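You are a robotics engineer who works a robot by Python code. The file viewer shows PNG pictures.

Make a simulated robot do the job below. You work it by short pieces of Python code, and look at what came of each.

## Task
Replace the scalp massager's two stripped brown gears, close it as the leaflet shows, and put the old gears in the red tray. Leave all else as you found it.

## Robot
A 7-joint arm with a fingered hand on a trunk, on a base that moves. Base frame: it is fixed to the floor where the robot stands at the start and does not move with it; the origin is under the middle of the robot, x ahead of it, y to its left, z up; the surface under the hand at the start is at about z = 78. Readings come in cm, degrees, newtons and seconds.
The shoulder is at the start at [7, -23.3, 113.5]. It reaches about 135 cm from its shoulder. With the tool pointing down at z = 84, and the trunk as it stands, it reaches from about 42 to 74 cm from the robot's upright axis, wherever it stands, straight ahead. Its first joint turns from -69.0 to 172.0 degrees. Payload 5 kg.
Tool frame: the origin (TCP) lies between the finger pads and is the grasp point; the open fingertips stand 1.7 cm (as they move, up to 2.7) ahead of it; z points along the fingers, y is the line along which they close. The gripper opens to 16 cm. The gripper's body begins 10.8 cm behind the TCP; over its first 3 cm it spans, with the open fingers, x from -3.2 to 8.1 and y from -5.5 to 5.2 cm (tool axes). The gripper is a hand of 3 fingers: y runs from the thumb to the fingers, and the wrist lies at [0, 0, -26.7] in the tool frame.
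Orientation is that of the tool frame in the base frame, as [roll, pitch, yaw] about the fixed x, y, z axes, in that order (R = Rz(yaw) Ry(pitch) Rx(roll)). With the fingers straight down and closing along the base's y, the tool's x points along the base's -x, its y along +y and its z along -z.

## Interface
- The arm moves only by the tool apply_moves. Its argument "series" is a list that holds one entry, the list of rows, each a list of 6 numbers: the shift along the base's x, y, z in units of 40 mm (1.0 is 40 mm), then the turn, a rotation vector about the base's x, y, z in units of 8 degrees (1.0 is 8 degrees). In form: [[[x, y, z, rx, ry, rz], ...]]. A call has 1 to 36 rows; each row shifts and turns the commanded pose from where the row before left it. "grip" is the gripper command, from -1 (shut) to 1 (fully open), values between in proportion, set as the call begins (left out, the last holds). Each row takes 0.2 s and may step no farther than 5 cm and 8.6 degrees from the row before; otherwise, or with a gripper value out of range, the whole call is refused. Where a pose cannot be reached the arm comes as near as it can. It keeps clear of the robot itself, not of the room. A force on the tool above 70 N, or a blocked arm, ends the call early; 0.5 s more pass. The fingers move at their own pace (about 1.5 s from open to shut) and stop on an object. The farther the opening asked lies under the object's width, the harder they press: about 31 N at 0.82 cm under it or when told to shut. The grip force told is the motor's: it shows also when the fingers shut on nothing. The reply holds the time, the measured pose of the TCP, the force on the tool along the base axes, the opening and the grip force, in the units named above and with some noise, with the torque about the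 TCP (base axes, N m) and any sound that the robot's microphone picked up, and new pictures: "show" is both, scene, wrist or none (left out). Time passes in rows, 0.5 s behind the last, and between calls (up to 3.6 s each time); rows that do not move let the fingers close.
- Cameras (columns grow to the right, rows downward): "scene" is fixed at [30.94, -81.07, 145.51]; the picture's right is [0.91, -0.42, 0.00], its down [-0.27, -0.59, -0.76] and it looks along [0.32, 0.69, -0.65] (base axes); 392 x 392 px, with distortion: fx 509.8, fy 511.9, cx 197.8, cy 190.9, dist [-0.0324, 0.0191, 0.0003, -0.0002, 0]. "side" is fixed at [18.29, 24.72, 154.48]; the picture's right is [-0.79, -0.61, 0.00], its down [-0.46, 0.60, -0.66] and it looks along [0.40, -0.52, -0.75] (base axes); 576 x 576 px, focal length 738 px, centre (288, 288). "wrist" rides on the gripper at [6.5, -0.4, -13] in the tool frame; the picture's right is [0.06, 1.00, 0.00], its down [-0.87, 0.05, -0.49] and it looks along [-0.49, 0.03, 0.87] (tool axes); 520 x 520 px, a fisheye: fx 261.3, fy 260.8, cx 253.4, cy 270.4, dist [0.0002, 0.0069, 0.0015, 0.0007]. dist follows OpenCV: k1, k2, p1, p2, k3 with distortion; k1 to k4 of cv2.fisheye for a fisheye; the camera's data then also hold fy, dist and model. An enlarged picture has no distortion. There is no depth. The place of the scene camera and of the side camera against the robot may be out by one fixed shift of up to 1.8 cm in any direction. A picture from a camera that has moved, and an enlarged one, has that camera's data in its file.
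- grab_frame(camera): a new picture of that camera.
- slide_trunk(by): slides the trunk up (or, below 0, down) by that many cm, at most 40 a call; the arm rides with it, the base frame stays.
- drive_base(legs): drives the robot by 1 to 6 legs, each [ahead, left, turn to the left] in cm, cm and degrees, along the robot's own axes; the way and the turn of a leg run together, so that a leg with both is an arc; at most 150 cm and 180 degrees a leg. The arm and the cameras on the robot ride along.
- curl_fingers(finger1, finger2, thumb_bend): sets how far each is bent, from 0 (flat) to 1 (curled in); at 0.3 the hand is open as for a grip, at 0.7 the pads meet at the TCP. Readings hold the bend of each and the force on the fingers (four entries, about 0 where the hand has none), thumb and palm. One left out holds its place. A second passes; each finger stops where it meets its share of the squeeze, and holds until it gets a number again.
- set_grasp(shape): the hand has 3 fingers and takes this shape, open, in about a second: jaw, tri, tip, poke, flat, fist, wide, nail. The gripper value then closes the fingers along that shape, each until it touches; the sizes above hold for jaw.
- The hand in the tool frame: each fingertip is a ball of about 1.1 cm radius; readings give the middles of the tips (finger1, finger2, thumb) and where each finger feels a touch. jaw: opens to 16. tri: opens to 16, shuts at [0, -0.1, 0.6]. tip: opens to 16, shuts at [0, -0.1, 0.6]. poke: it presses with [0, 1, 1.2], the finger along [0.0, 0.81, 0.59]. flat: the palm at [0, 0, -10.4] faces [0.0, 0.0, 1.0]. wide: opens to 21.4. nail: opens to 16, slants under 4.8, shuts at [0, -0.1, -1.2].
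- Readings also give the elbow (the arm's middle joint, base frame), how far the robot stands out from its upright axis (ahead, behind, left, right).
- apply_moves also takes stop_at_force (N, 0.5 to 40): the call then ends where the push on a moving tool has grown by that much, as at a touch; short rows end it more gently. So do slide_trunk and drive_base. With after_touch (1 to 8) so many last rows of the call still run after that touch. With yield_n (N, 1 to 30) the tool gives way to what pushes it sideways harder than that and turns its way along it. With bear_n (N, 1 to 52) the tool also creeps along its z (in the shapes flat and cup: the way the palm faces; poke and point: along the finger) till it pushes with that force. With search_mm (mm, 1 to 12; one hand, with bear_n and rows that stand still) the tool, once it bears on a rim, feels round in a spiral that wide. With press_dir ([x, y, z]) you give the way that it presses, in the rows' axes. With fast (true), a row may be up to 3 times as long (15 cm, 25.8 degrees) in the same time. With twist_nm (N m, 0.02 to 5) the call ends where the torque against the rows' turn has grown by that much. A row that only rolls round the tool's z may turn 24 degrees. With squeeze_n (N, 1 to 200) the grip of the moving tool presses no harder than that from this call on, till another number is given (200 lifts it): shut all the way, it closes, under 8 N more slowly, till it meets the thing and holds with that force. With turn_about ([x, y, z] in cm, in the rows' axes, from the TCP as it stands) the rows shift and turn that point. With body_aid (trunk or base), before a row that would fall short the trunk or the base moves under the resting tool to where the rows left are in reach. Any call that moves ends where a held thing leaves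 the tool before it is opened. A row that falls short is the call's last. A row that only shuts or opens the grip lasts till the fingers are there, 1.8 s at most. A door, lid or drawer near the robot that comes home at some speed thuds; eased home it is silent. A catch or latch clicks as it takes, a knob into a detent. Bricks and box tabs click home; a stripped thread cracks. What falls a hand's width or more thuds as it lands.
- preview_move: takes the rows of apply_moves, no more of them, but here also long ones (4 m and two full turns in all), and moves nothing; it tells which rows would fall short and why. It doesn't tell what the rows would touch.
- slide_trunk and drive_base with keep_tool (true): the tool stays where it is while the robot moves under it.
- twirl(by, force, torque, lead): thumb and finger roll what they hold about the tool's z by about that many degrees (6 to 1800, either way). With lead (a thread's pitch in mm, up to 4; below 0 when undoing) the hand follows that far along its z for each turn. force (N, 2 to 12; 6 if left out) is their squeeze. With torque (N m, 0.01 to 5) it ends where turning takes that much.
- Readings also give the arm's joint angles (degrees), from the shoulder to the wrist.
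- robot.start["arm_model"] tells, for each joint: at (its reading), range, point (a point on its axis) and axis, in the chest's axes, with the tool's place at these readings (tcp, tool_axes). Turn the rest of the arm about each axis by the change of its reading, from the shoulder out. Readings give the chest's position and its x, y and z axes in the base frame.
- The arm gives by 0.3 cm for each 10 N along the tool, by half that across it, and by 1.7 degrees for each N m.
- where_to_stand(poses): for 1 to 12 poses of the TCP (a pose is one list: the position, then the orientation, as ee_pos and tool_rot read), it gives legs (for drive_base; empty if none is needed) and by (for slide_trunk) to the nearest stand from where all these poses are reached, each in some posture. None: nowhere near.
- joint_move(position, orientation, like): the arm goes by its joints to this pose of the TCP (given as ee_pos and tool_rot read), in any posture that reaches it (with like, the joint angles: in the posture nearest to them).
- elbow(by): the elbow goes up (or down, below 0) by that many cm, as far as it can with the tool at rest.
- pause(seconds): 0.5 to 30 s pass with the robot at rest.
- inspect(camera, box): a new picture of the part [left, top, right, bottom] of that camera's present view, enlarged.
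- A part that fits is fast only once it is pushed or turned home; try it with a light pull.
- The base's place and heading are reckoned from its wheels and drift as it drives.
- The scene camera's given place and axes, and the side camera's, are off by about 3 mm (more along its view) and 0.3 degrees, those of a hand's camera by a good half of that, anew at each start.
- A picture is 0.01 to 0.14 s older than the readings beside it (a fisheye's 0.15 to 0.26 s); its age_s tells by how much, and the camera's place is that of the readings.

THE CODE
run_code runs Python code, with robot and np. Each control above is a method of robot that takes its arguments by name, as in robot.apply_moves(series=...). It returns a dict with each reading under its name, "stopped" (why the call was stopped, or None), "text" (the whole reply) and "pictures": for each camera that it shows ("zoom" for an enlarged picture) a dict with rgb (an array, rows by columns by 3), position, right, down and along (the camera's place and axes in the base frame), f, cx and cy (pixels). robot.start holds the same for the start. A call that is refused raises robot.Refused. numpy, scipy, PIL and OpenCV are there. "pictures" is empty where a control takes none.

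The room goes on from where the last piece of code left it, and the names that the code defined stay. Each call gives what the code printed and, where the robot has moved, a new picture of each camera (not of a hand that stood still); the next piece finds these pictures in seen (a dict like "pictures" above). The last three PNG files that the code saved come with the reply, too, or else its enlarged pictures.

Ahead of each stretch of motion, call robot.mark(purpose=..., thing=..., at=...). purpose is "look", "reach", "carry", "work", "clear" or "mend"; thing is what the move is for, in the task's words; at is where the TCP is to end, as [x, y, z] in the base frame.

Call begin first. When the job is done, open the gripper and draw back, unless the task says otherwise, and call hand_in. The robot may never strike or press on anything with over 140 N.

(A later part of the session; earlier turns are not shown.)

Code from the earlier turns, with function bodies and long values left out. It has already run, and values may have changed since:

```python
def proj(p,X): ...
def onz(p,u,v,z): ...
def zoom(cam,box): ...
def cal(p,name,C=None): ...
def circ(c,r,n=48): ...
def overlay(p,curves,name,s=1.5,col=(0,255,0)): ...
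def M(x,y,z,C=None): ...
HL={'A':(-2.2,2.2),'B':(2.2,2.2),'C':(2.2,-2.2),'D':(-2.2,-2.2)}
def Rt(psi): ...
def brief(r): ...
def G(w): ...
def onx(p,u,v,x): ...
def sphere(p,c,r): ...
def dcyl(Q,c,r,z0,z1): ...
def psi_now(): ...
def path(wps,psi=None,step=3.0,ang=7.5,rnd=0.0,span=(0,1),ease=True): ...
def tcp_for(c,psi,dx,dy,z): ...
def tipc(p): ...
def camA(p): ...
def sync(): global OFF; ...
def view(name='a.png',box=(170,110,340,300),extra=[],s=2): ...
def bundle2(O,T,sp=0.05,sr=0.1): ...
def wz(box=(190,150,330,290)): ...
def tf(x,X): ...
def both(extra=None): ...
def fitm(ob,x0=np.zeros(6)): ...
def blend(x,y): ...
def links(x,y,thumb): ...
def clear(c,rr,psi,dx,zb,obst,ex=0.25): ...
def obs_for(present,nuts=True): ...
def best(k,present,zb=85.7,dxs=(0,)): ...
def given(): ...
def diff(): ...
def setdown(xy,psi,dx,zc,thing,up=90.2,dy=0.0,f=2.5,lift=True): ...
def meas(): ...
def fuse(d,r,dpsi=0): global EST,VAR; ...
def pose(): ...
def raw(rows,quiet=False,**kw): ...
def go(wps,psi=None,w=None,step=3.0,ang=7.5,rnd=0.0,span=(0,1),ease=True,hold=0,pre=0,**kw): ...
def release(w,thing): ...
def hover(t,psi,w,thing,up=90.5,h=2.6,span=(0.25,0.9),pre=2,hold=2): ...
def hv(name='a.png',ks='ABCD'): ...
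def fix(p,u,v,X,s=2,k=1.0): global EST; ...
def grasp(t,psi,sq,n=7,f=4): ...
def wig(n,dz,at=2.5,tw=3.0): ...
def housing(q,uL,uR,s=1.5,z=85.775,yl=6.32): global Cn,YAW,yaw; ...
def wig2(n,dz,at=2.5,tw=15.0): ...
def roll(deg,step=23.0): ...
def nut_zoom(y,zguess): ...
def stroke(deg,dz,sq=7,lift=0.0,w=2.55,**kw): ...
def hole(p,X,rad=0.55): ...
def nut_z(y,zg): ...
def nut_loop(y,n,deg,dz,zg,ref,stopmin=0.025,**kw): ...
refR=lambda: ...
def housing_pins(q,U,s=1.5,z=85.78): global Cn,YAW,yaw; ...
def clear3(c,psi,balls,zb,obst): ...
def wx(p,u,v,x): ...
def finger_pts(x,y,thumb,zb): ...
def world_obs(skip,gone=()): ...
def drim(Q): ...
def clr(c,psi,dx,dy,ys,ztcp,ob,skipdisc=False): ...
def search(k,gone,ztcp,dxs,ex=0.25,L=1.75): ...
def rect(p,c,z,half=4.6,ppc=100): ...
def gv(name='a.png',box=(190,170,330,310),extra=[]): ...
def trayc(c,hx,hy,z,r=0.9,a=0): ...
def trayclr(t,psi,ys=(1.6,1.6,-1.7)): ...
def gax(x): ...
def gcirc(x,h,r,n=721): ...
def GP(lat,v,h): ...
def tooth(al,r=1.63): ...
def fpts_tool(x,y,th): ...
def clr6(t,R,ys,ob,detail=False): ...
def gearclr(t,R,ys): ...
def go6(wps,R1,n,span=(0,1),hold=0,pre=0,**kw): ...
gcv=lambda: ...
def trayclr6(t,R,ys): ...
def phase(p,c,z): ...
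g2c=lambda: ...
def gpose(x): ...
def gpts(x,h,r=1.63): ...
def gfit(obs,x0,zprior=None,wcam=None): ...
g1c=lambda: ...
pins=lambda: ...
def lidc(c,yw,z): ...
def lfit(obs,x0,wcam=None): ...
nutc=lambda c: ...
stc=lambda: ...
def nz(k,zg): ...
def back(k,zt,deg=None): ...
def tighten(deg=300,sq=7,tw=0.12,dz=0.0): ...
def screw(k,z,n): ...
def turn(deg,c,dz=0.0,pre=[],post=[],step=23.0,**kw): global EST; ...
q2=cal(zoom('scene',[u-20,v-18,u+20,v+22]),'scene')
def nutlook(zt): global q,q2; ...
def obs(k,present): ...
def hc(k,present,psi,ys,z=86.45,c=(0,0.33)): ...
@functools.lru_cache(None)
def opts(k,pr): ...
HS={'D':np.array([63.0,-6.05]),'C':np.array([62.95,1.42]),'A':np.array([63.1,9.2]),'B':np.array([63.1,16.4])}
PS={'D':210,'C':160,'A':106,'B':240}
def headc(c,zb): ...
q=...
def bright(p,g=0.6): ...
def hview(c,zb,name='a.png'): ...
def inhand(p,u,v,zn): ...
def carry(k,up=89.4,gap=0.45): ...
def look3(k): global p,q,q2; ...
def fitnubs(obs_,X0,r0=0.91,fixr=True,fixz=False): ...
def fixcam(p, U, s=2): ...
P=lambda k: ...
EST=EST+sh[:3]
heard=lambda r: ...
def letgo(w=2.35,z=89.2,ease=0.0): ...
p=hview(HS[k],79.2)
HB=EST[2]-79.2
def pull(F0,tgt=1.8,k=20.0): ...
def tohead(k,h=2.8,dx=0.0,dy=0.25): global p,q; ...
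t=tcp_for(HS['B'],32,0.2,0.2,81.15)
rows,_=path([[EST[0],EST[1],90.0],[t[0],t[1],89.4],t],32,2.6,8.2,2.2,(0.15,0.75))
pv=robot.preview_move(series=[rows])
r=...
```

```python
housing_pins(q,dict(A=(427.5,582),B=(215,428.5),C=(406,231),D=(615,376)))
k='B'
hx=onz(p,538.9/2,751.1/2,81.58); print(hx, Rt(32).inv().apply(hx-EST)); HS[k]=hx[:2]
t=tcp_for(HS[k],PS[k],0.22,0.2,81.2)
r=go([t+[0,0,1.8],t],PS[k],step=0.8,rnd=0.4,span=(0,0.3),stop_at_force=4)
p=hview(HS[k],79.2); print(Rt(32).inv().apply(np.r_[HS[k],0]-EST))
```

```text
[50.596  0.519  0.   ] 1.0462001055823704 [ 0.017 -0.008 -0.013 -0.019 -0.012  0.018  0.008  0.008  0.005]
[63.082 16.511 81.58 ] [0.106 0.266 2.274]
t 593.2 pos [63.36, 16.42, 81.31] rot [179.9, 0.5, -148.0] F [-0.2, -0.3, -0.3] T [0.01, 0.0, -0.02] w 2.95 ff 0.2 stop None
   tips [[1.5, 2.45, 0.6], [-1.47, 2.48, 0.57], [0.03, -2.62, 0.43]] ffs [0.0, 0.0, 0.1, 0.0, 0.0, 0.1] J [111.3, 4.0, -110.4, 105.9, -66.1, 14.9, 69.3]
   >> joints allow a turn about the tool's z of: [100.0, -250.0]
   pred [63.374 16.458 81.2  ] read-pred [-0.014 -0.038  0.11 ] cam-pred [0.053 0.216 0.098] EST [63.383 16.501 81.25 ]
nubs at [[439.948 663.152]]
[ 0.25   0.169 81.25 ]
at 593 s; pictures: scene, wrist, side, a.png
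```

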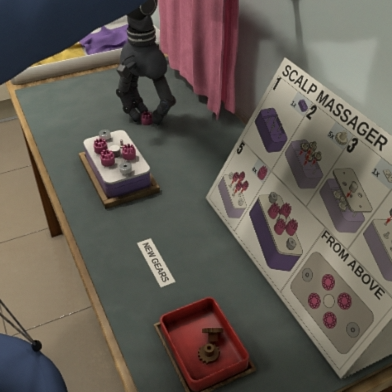

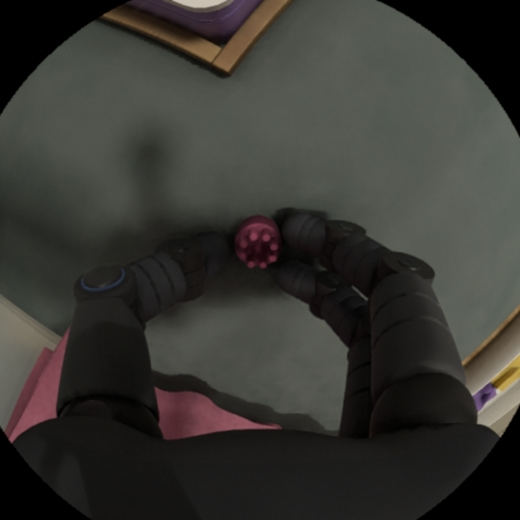

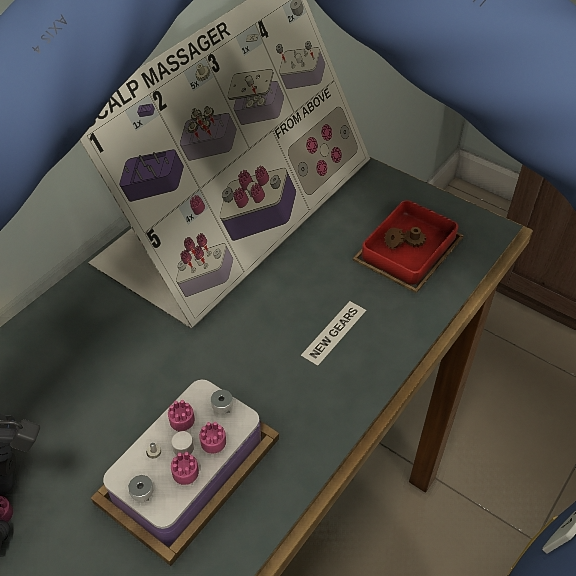

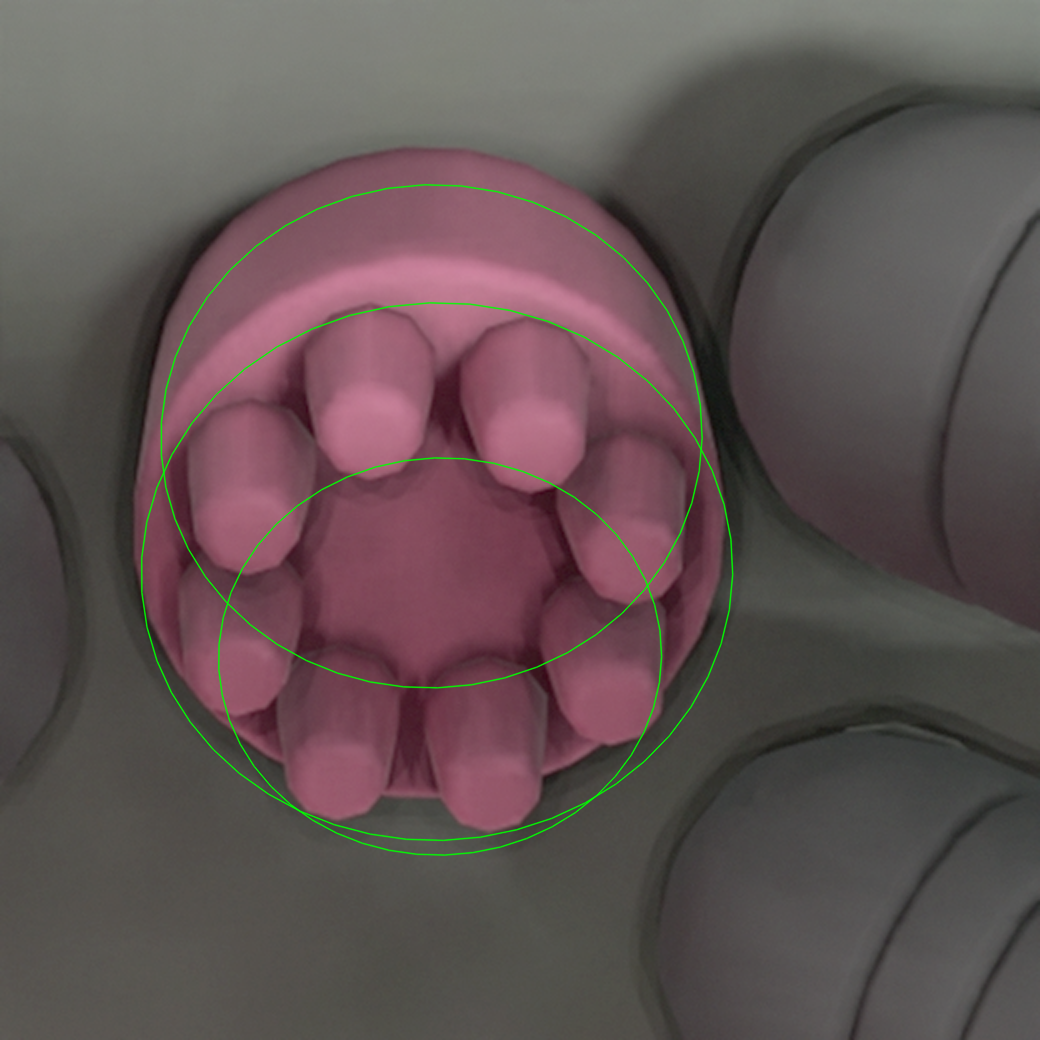

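```python
p=hview(HS['B'],79.2); inhand(p,432,611,81.58)
```

```text
nubs at [[439.948 663.152]]
in hand [ 0.492  0.118 -0.334]
at 593 s; pictures: a.png
```

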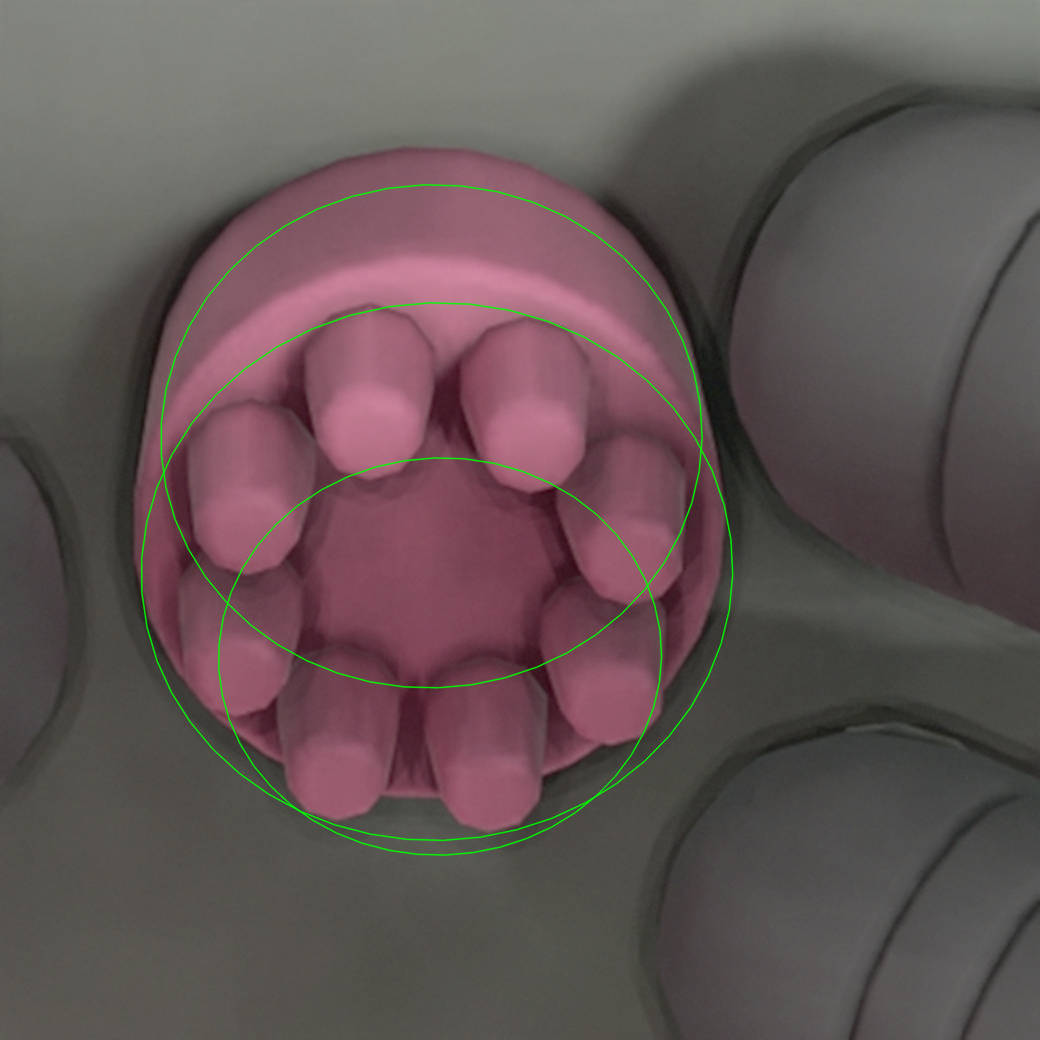

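```python
d=Rt(32).apply([0.13,-0.03,0])
r=raw([[d[0]/4,d[1]/4,0,0,0,0]]+[[0]*6]*7,grip=-1,squeeze_n=10)
p=hview(HS['B'],79.2)
```

```text
t 594.9 pos [63.4, 16.27, 81.39] rot [179.9, 0.5, -148.0] F [-0.4, 0.5, 0.7] T [0.01, 0.0, -0.01] w 1.82 ff 7.7 stop None
   tips [[1.51, 2.04, 0.62], [-1.48, 1.7, 0.63], [0.03, -2.04, 0.53]] ffs [3.4, 2.1, 0.1, 0.0, 5.2, 0.0] J [111.4, 4.1, -110.4, 106.1, -66.1, 14.8, 69.4]
   >> mean force: [0.29, -0.04, 0.16]
   >> touch: [[1.16, 1.28, 0.62], [-0.82, 1.17, 0.53], [0.14, -1.1, 0.56]]
   >> joints allow a turn about the tool's z of: [100.0, -250.0]
   pred [63.289 16.407 81.25 ] read-pred [ 0.111 -0.137  0.14 ] cam-pred [ 0.058 -0.053  0.188] EST [63.32  16.372 81.309]
nubs at [[454.967 683.271]]
at 595 s; pictures: scene, wrist, side, a.png
```

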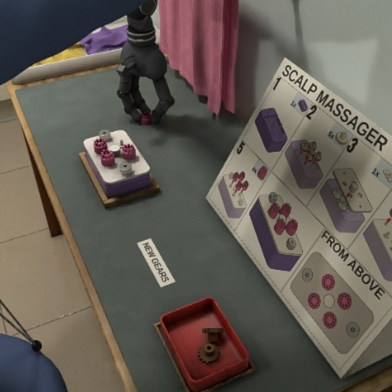

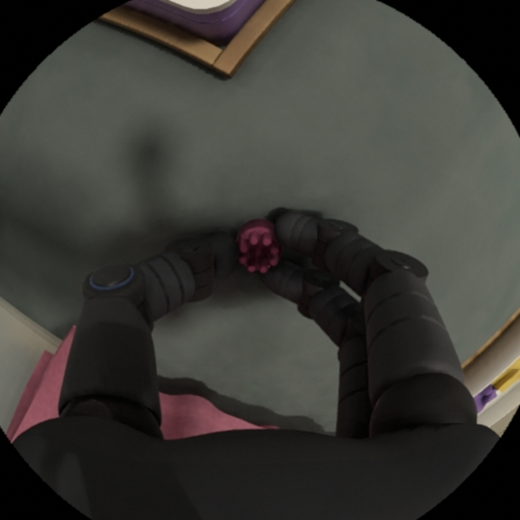

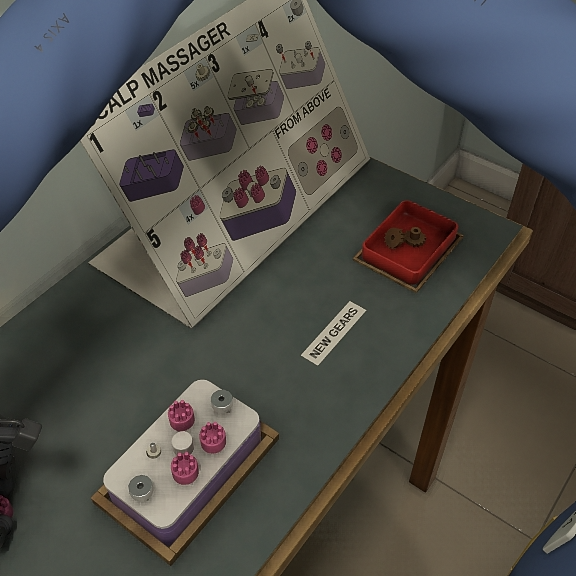

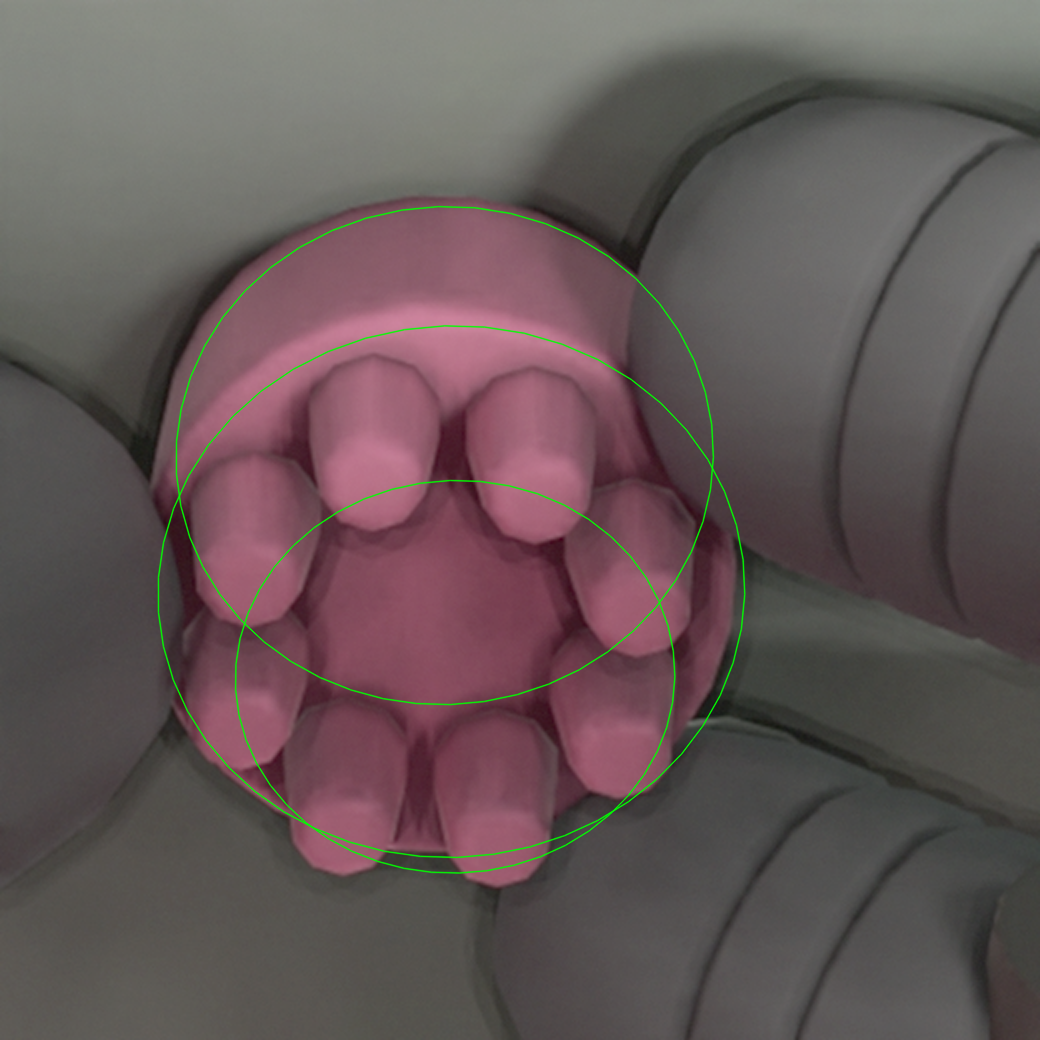

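```python
HC=inhand(p,438.4,664.4,81.58); HB=EST[2]+0.03-79.2
L=[(ps,hc('B','ACD',ps,(2.04,1.7,-2.04),86.6,HC[:2])[0],hc('B','ACD',ps,(2.25,2.25,-2.35),86.7,HC[:2])[0]) for ps in range(28,38)]; print(L)
PS['B']=max(L,key=lambda a:a[1]+0.5*a[2])[0]; print(PS['B'])
r=carry('B',up=89.7,gap=0.6); look3('B')
```

```text
in hand [ 0.212  0.166 -0.272]
[(28, -0.01, -0.11), (29, 0.03, -0.06), (30, 0.08, -0.01), (31, 0.12, 0.04), (32, 0.1, 0.09), (33, 0.07, 0.07), (34, 0.03, 0.03), (35, -0.01, -0.01), (36, -0.05, -0.05), (37, -0.09, -0.09)]
32
t 598.1 pos [53.03, 2.51, 88.54] rot [179.8, -0.2, -148.0] F [0.2, -0.2, 0.9] T [-0.02, -0.02, 0.0] w 1.78 ff 6.8 stop None
   tips [[1.54, 1.84, 0.58], [-1.4, 1.67, 0.56], [0.03, -2.04, 0.53]] ffs [4.6, 2.1, 0.0, 0.0, 6.2, 0.0] J [118.1, 18.7, -106.1, 128.5, -68.4, 16.7, 77.2]
   >> mean force: [0.47, 0.12, -0.66]
   >> touch: [[1.09, 1.2, 0.65], [-0.87, 1.14, 0.63], [0.04, -1.16, 0.77]]
   >> joints allow a turn about the tool's z of: [90.0, -250.0]
   pred [53.024  2.73  88.519] read-pred [ 0.006 -0.22   0.021] cam-pred [-0.024 -0.111  0.05 ] EST [53.019  2.63  88.541]
nub centre expected [[546.823 792.948]] [[410.753 345.003]] [[388.662 286.004]]
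at 598 s; pictures: scene, wrist, side, a.png, b.png, c.png
```

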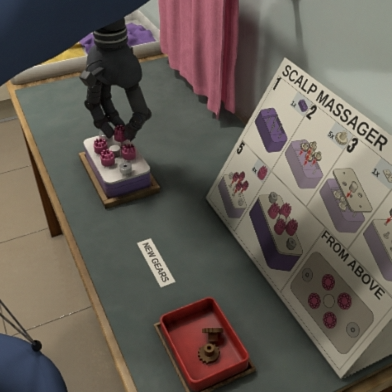

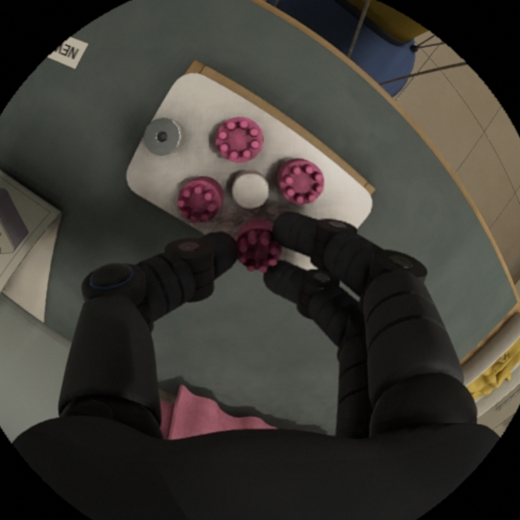

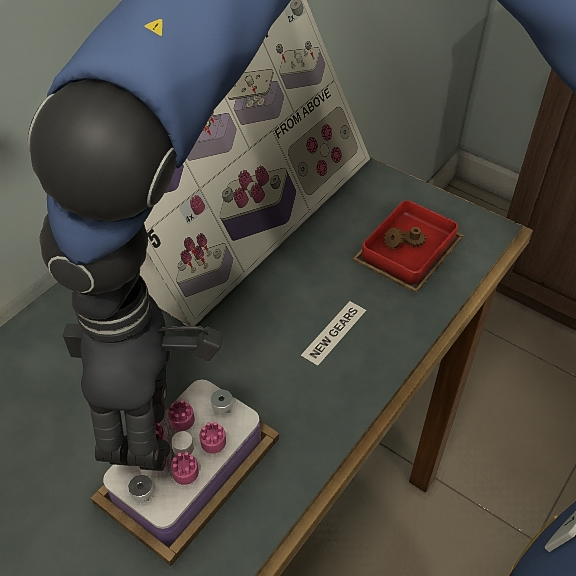

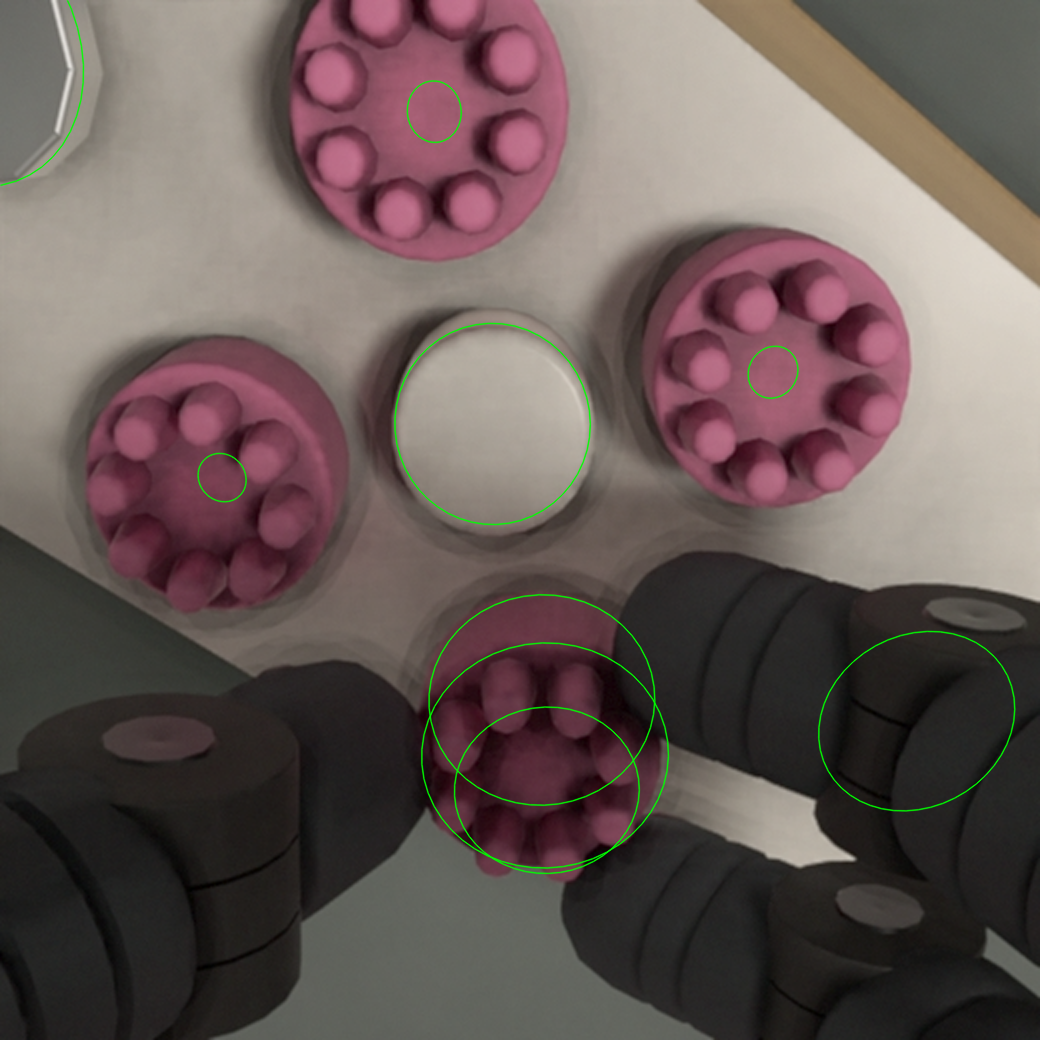

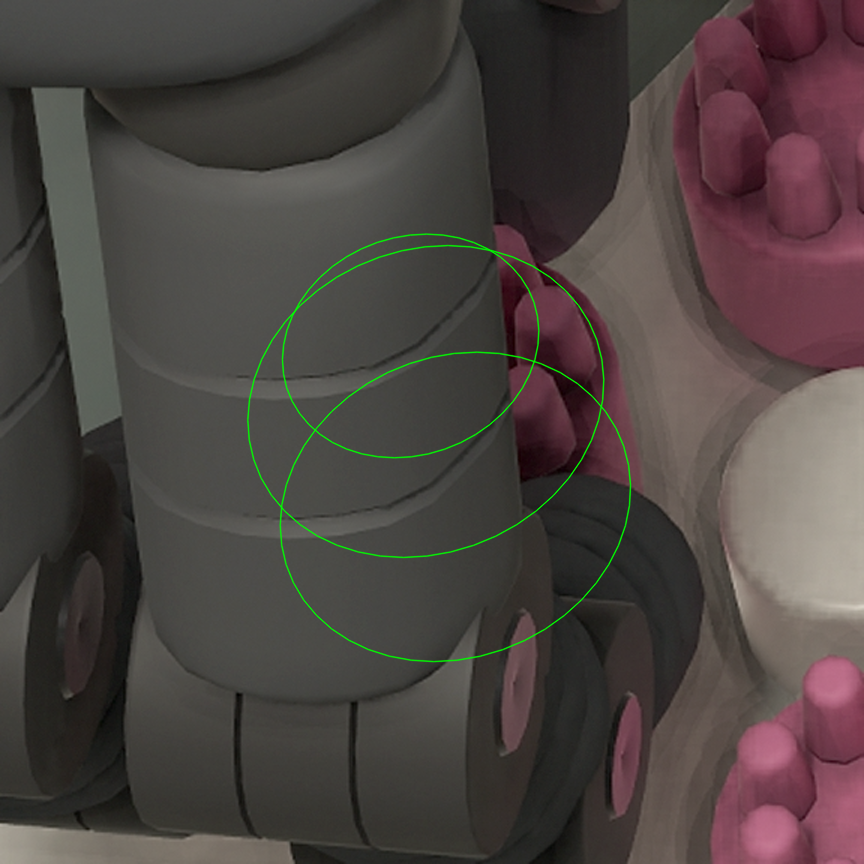

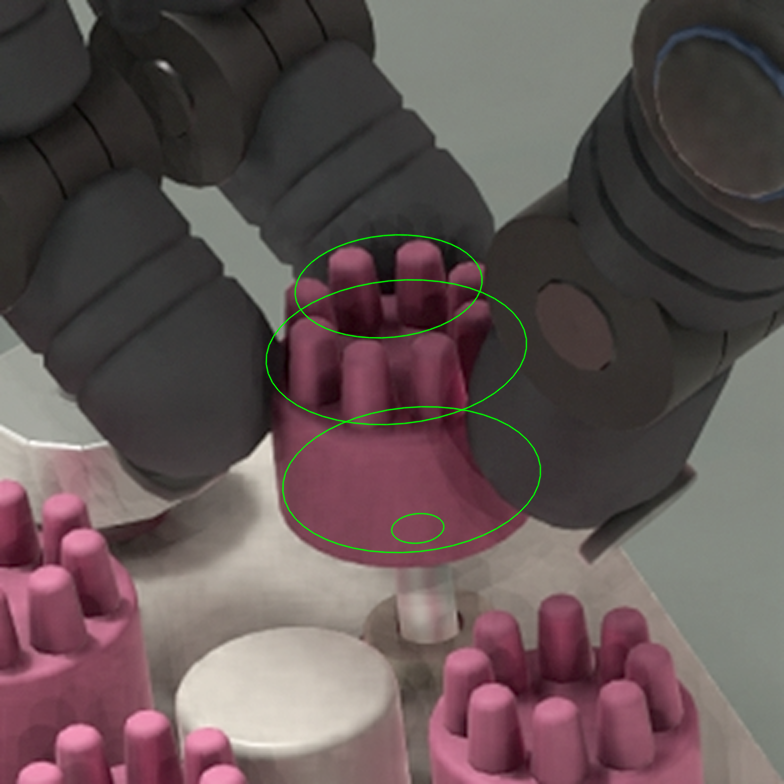

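```python
X0=np.r_[P('B')[:2],EST[2]-HB+2.38]
Xa=fitnubs([(q,1.5,[(543,310),(528,390)]),(q2,2,[(419,253),(351,261),(306,291),(312,328),(366,353),(434,346),(469,276)])],X0); print(Xa-X0)
UW={'C':[(201,424),(261,460),(283,523),(250,580),(188,592),(131,557),(110,491),(136,436)],'A':[(824,298),(879,345),(877,413),(832,469),(767,481),(713,441),(707,370),(756,311)],'D':[(379,13),(454,8),(513,61),(518,143),(472,205),(401,212),(339,162),(329,76)]}
U=[]
for j in UW:
    c=np.mean([onz(p,u/2,v/2,86.97) for u,v in UW[j]],0); U.append((np.r_[P(j)[:2],86.97],proj(p,c)[0]*2))
pp,sh=fixcam(p,U)
Xb=fitnubs([(pp,2,[(508,712),(577,718),(622,763),(612,825),(560,864),(495,858),(451,812),(456,750)])],X0+[0,0,sh[2]],fixz=True); print(Xb-X0)
```

```text
fit [52.739  2.628 88.67  54.443  0.908] rms 0.016
[-0.017 -0.131 -0.111]
cam shift [ 0.008  0.02  -0.171 -0.002] res [ 1.7 -0.9 -0.3  1.1 -1.2 -0.3 -2.4 -0.5]
fit [52.797  2.655 88.611  7.893  0.909] rms 0.01
[ 0.041 -0.104 -0.171]
at 598 s; pictures: none, as the robot has not moved
```

```python
r=raw([[0,0.01/4,-0.1/4,0,0,0]]+[[0,0,-0.18/4,0,0,0]]*4+[[0]*6],stop_at_force=4,grip=-1,squeeze_n=12)
print('bottom',EST[2]-HB)
look3('B')
```

```text
t 599.5 pos [53.08, 2.59, 87.57] rot [179.8, -0.2, -148.0] F [0.9, -0.5, 1.5] T [-0.03, -0.05, -0.01] w 1.78 ff 8.6 stop None
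   tips [[1.47, 1.95, 0.63], [-1.4, 1.67, 0.56], [-0.01, -2.03, 0.35]] ffs [4.6, 3.0, 0.0, 0.0, 8.1, 0.1] J [117.4, 18.4, -106.4, 128.5, -68.3, 15.8, 77.3]
   >> touch: [[1.02, 1.39, 0.67], [-0.79, 1.09, 0.66], [0.03, -1.06, 0.61]]
   >> joints allow a turn about the tool's z of: [90.0, -250.0]
   pred [53.019  2.64  87.721] read-pred [ 0.061 -0.05  -0.151] cam-pred [-0.059 -0.041 -0.162] EST [53.019  2.621 87.656]
bottom 85.5166289147346
nub centre expected [[547.552 793.356]] [[414.194 351.401]] [[397.355 300.2  ]]
at 600 s; pictures: scene, wrist, side, a.png, b.png, c.png
```

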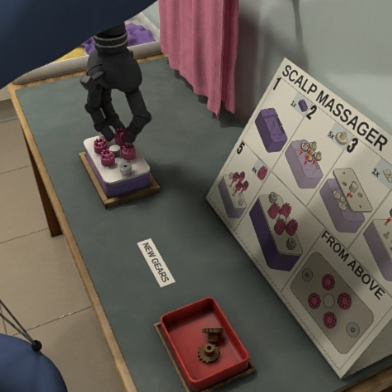

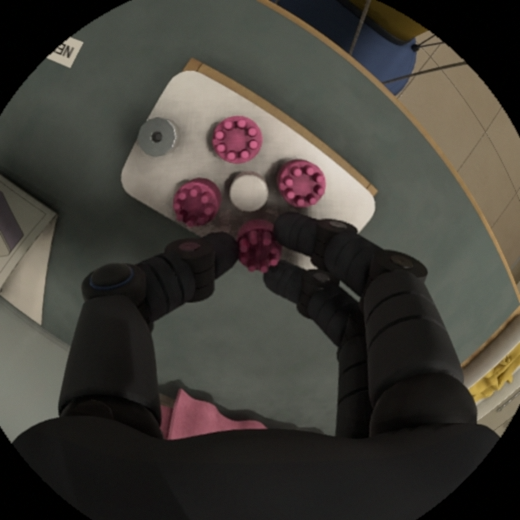

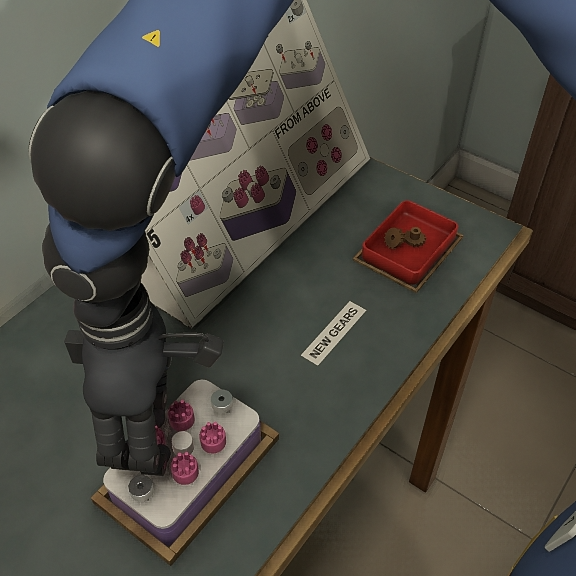

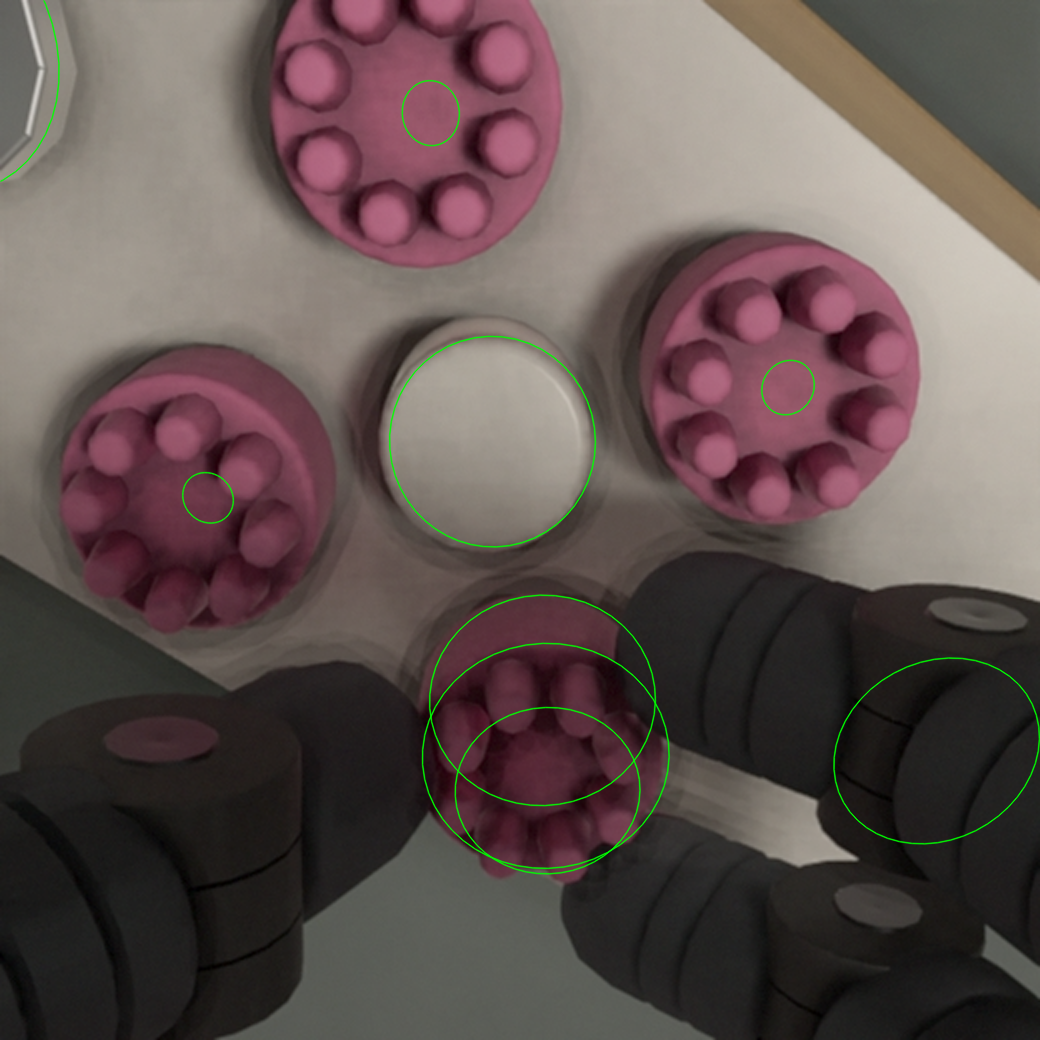

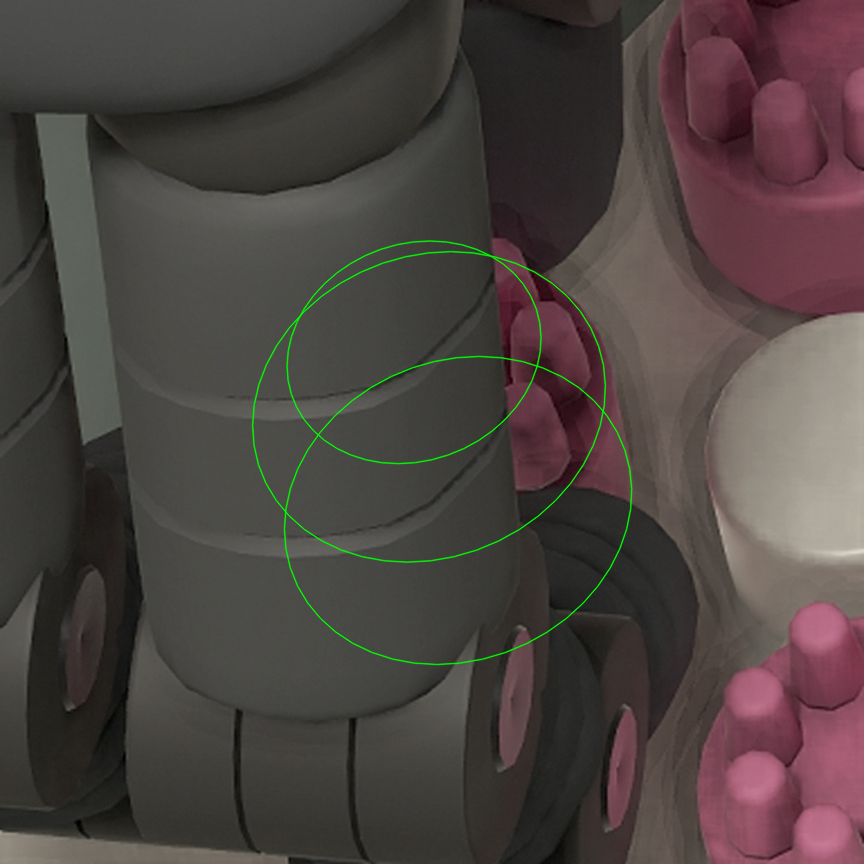

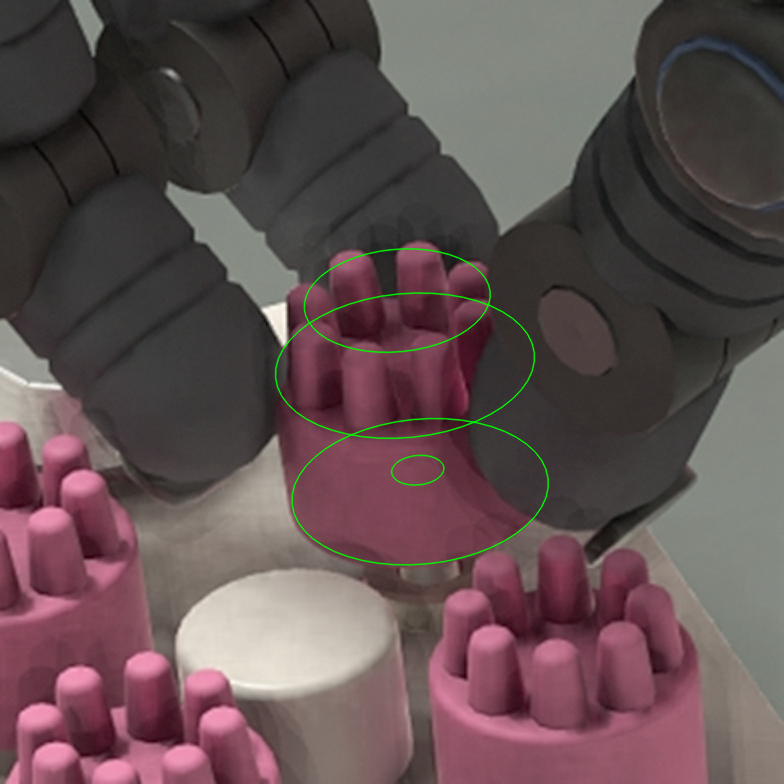

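```python
robot.mark(purpose='work',thing='massage head',at=[float(EST[0]),float(EST[1]),86.6])
r=raw([[0]*6]*9,bear_n=13,grip=-1,squeeze_n=15)
print(heard(r),'bottom',EST[2]-HB)
look3('B')
if heard(r)==['heard: snap']: r=pull(r['ft_force'][2])
```

```text
t 601.6 pos [53.04, 2.63, 86.58] rot [179.8, -0.2, -148.0] F [4.1, 0.0, 6.6] T [0.02, -0.03, 0.02] w 1.69 ff 15.3 stop None
   tips [[1.48, 1.88, 0.62], [-1.52, 1.48, 0.52], [-0.03, -2.04, 0.38]] ffs [8.7, 7.4, 0.0, 0.0, 15.4, 0.0] J [116.4, 18.2, -106.9, 128.5, -68.2, 14.6, 77.3]
   >> mean force: [2.6, -0.52, 6.22]
   >> touch: [[1.15, 1.32, 0.66], [-0.81, 1.05, 0.59], [0.13, -1.09, 0.52]]
   >> joints allow a turn about the tool's z of: [90.0, -250.0]
   >> heard: snap
   pred [53.019  2.621 87.656] read-pred [ 0.021  0.009 -1.076] cam-pred [-0.139  0.058 -1.117] EST [53.     2.632 86.565]
['heard: snap'] bottom 84.42556192391349
nub centre expected [[545.557 794.191]] [[407.678 343.431]] [[388.543 289.576]]
t 603.1 pos [53.15, 2.57, 86.66] rot [179.8, -0.2, -148.0] F [3.7, -0.8, -0.2] T [-0.02, -0.07, 0.01] w 1.64 ff 14.9 stop None
   tips [[1.48, 1.88, 0.62], [-1.52, 1.48, 0.52], [-0.03, -2.04, 0.38]] ffs [8.0, 7.1, 0.0, 0.0, 13.8, 0.0] J [116.5, 18.3, -106.7, 128.5, -68.3, 14.7, 77.4]
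   >> mean force: [3.78, -0.28, -0.43]
   >> touch: [[1.04, 1.27, 0.61], [-0.75, 1.12, 0.59], [0.13, -1.13, 0.45]]
   >> joints allow a turn about the tool's z of: [90.0, -250.0]
   pred [53.     2.632 86.985] read-pred [ 0.15  -0.062 -0.325] cam-pred [ 0.02   0.077 -0.286] EST [53.025  2.634 86.826]
pull [3.78, -0.28, -0.43] []
at 603 s; pictures: scene, wrist, side, a.png, b.png, c.png
```

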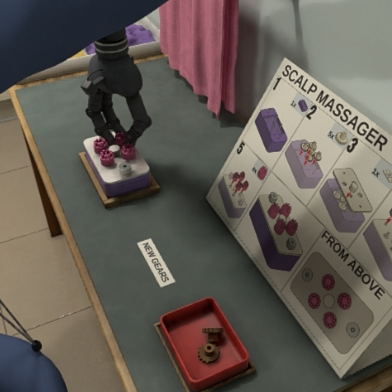

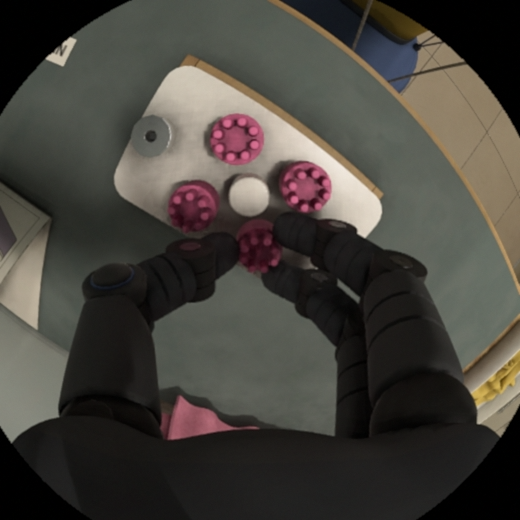

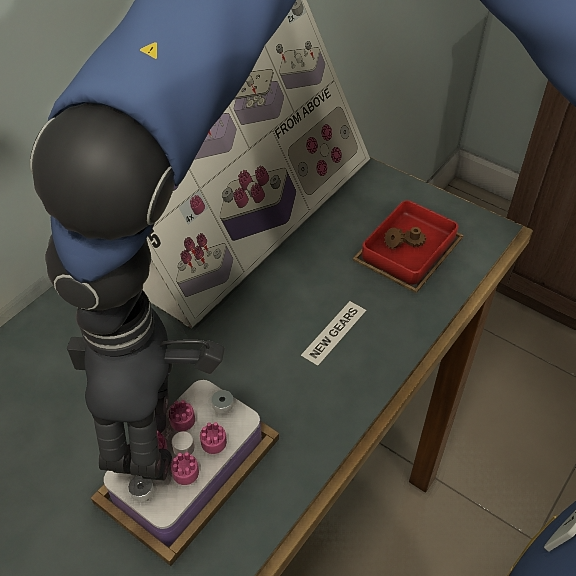

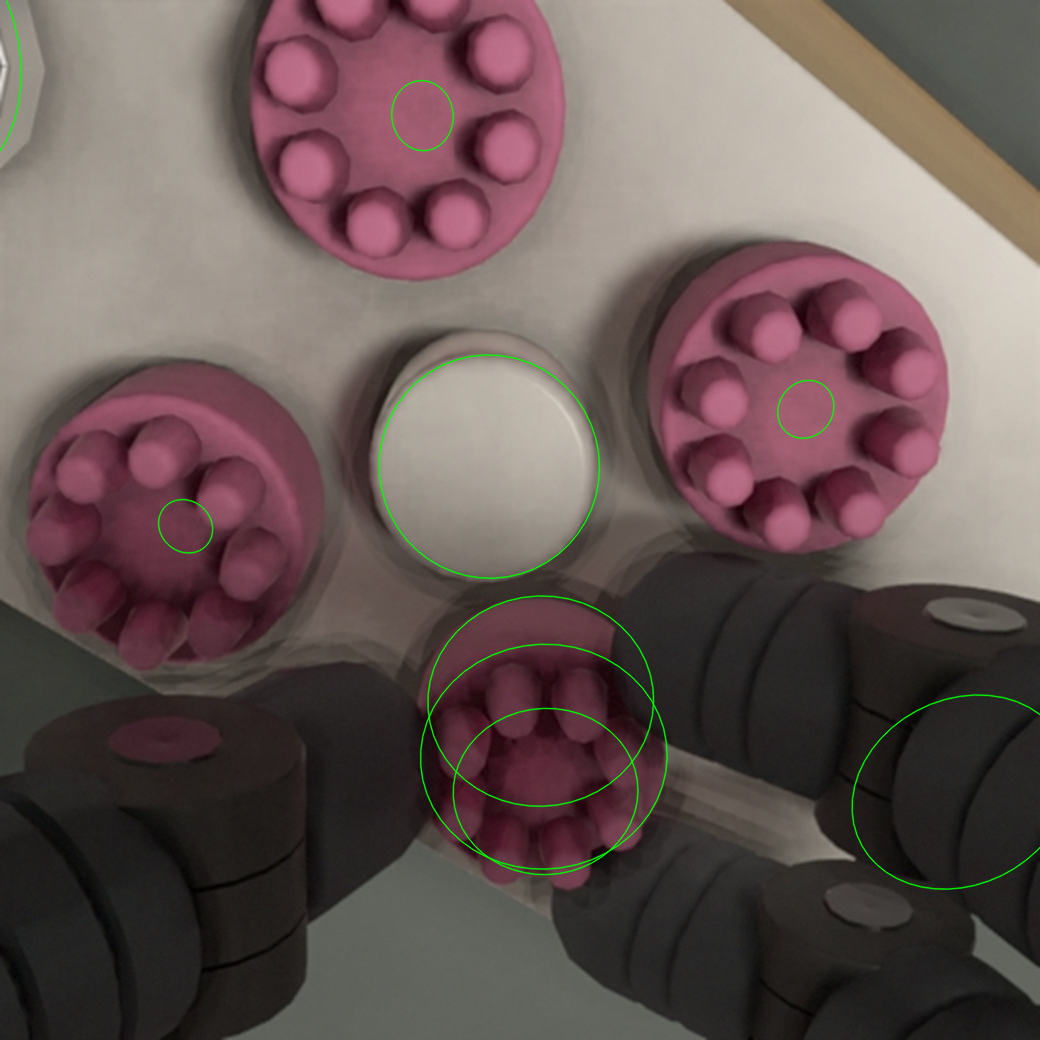

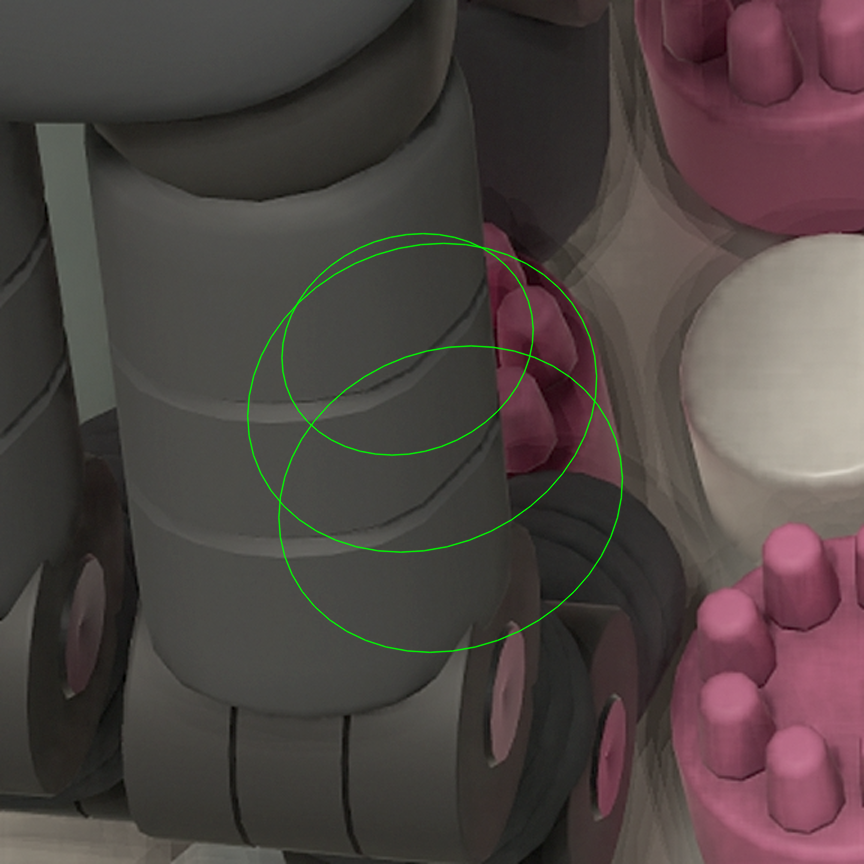

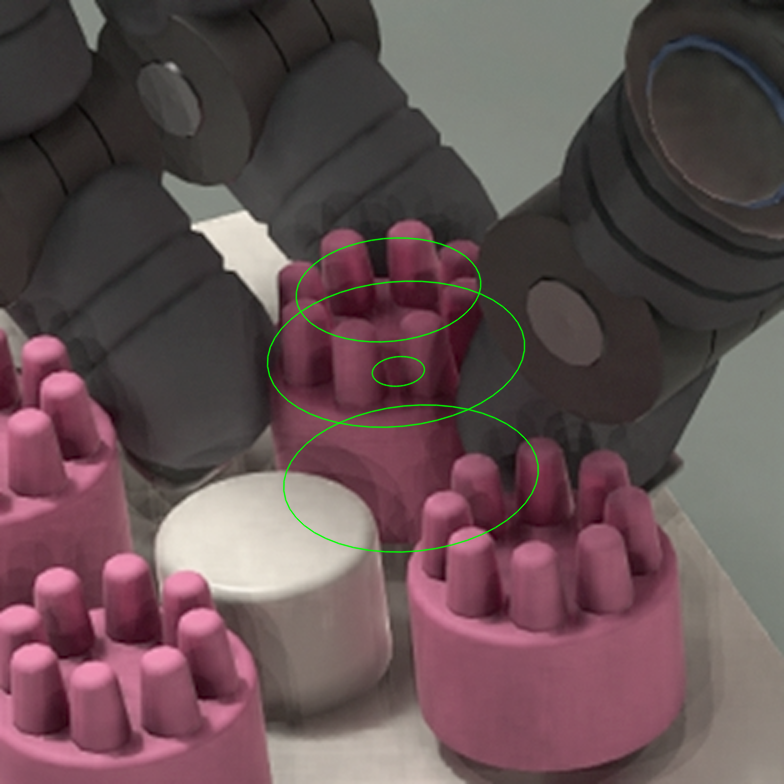

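```python
r=raw([[0.04/4,0,0.11/4,0,0,0]]+[[0]*6]*3); print('pull',r['mean force'],heard(r))
```

```text
t 604.0 pos [53.19, 2.59, 86.77] rot [179.8, -0.2, -148.0] F [0.4, -1.3, -3.6] T [-0.04, -0.01, -0.02] w 1.65 ff 14.4 stop None
   tips [[1.5, 2.03, 0.56], [-1.52, 1.48, 0.52], [-0.03, -2.04, 0.38]] ffs [8.7, 5.4, 0.0, 0.0, 11.8, 0.0] J [116.5, 18.3, -106.7, 128.4, -68.4, 14.9, 77.3]
   >> mean force: [0.28, -0.87, -3.09]
   >> touch: [[1.11, 1.27, 0.62], [-0.75, 1.05, 0.53], [0.19, -1.14, 0.64]]
   >> joints allow a turn about the tool's z of: [90.0, -250.0]
   pred [53.065  2.634 86.936] read-pred [ 0.125 -0.044 -0.166] cam-pred [-0.115  0.065 -0.087] EST [53.066  2.637 86.888]
pull [0.28, -0.87, -3.09] []
at 604 s; pictures: scene, wrist, side
```

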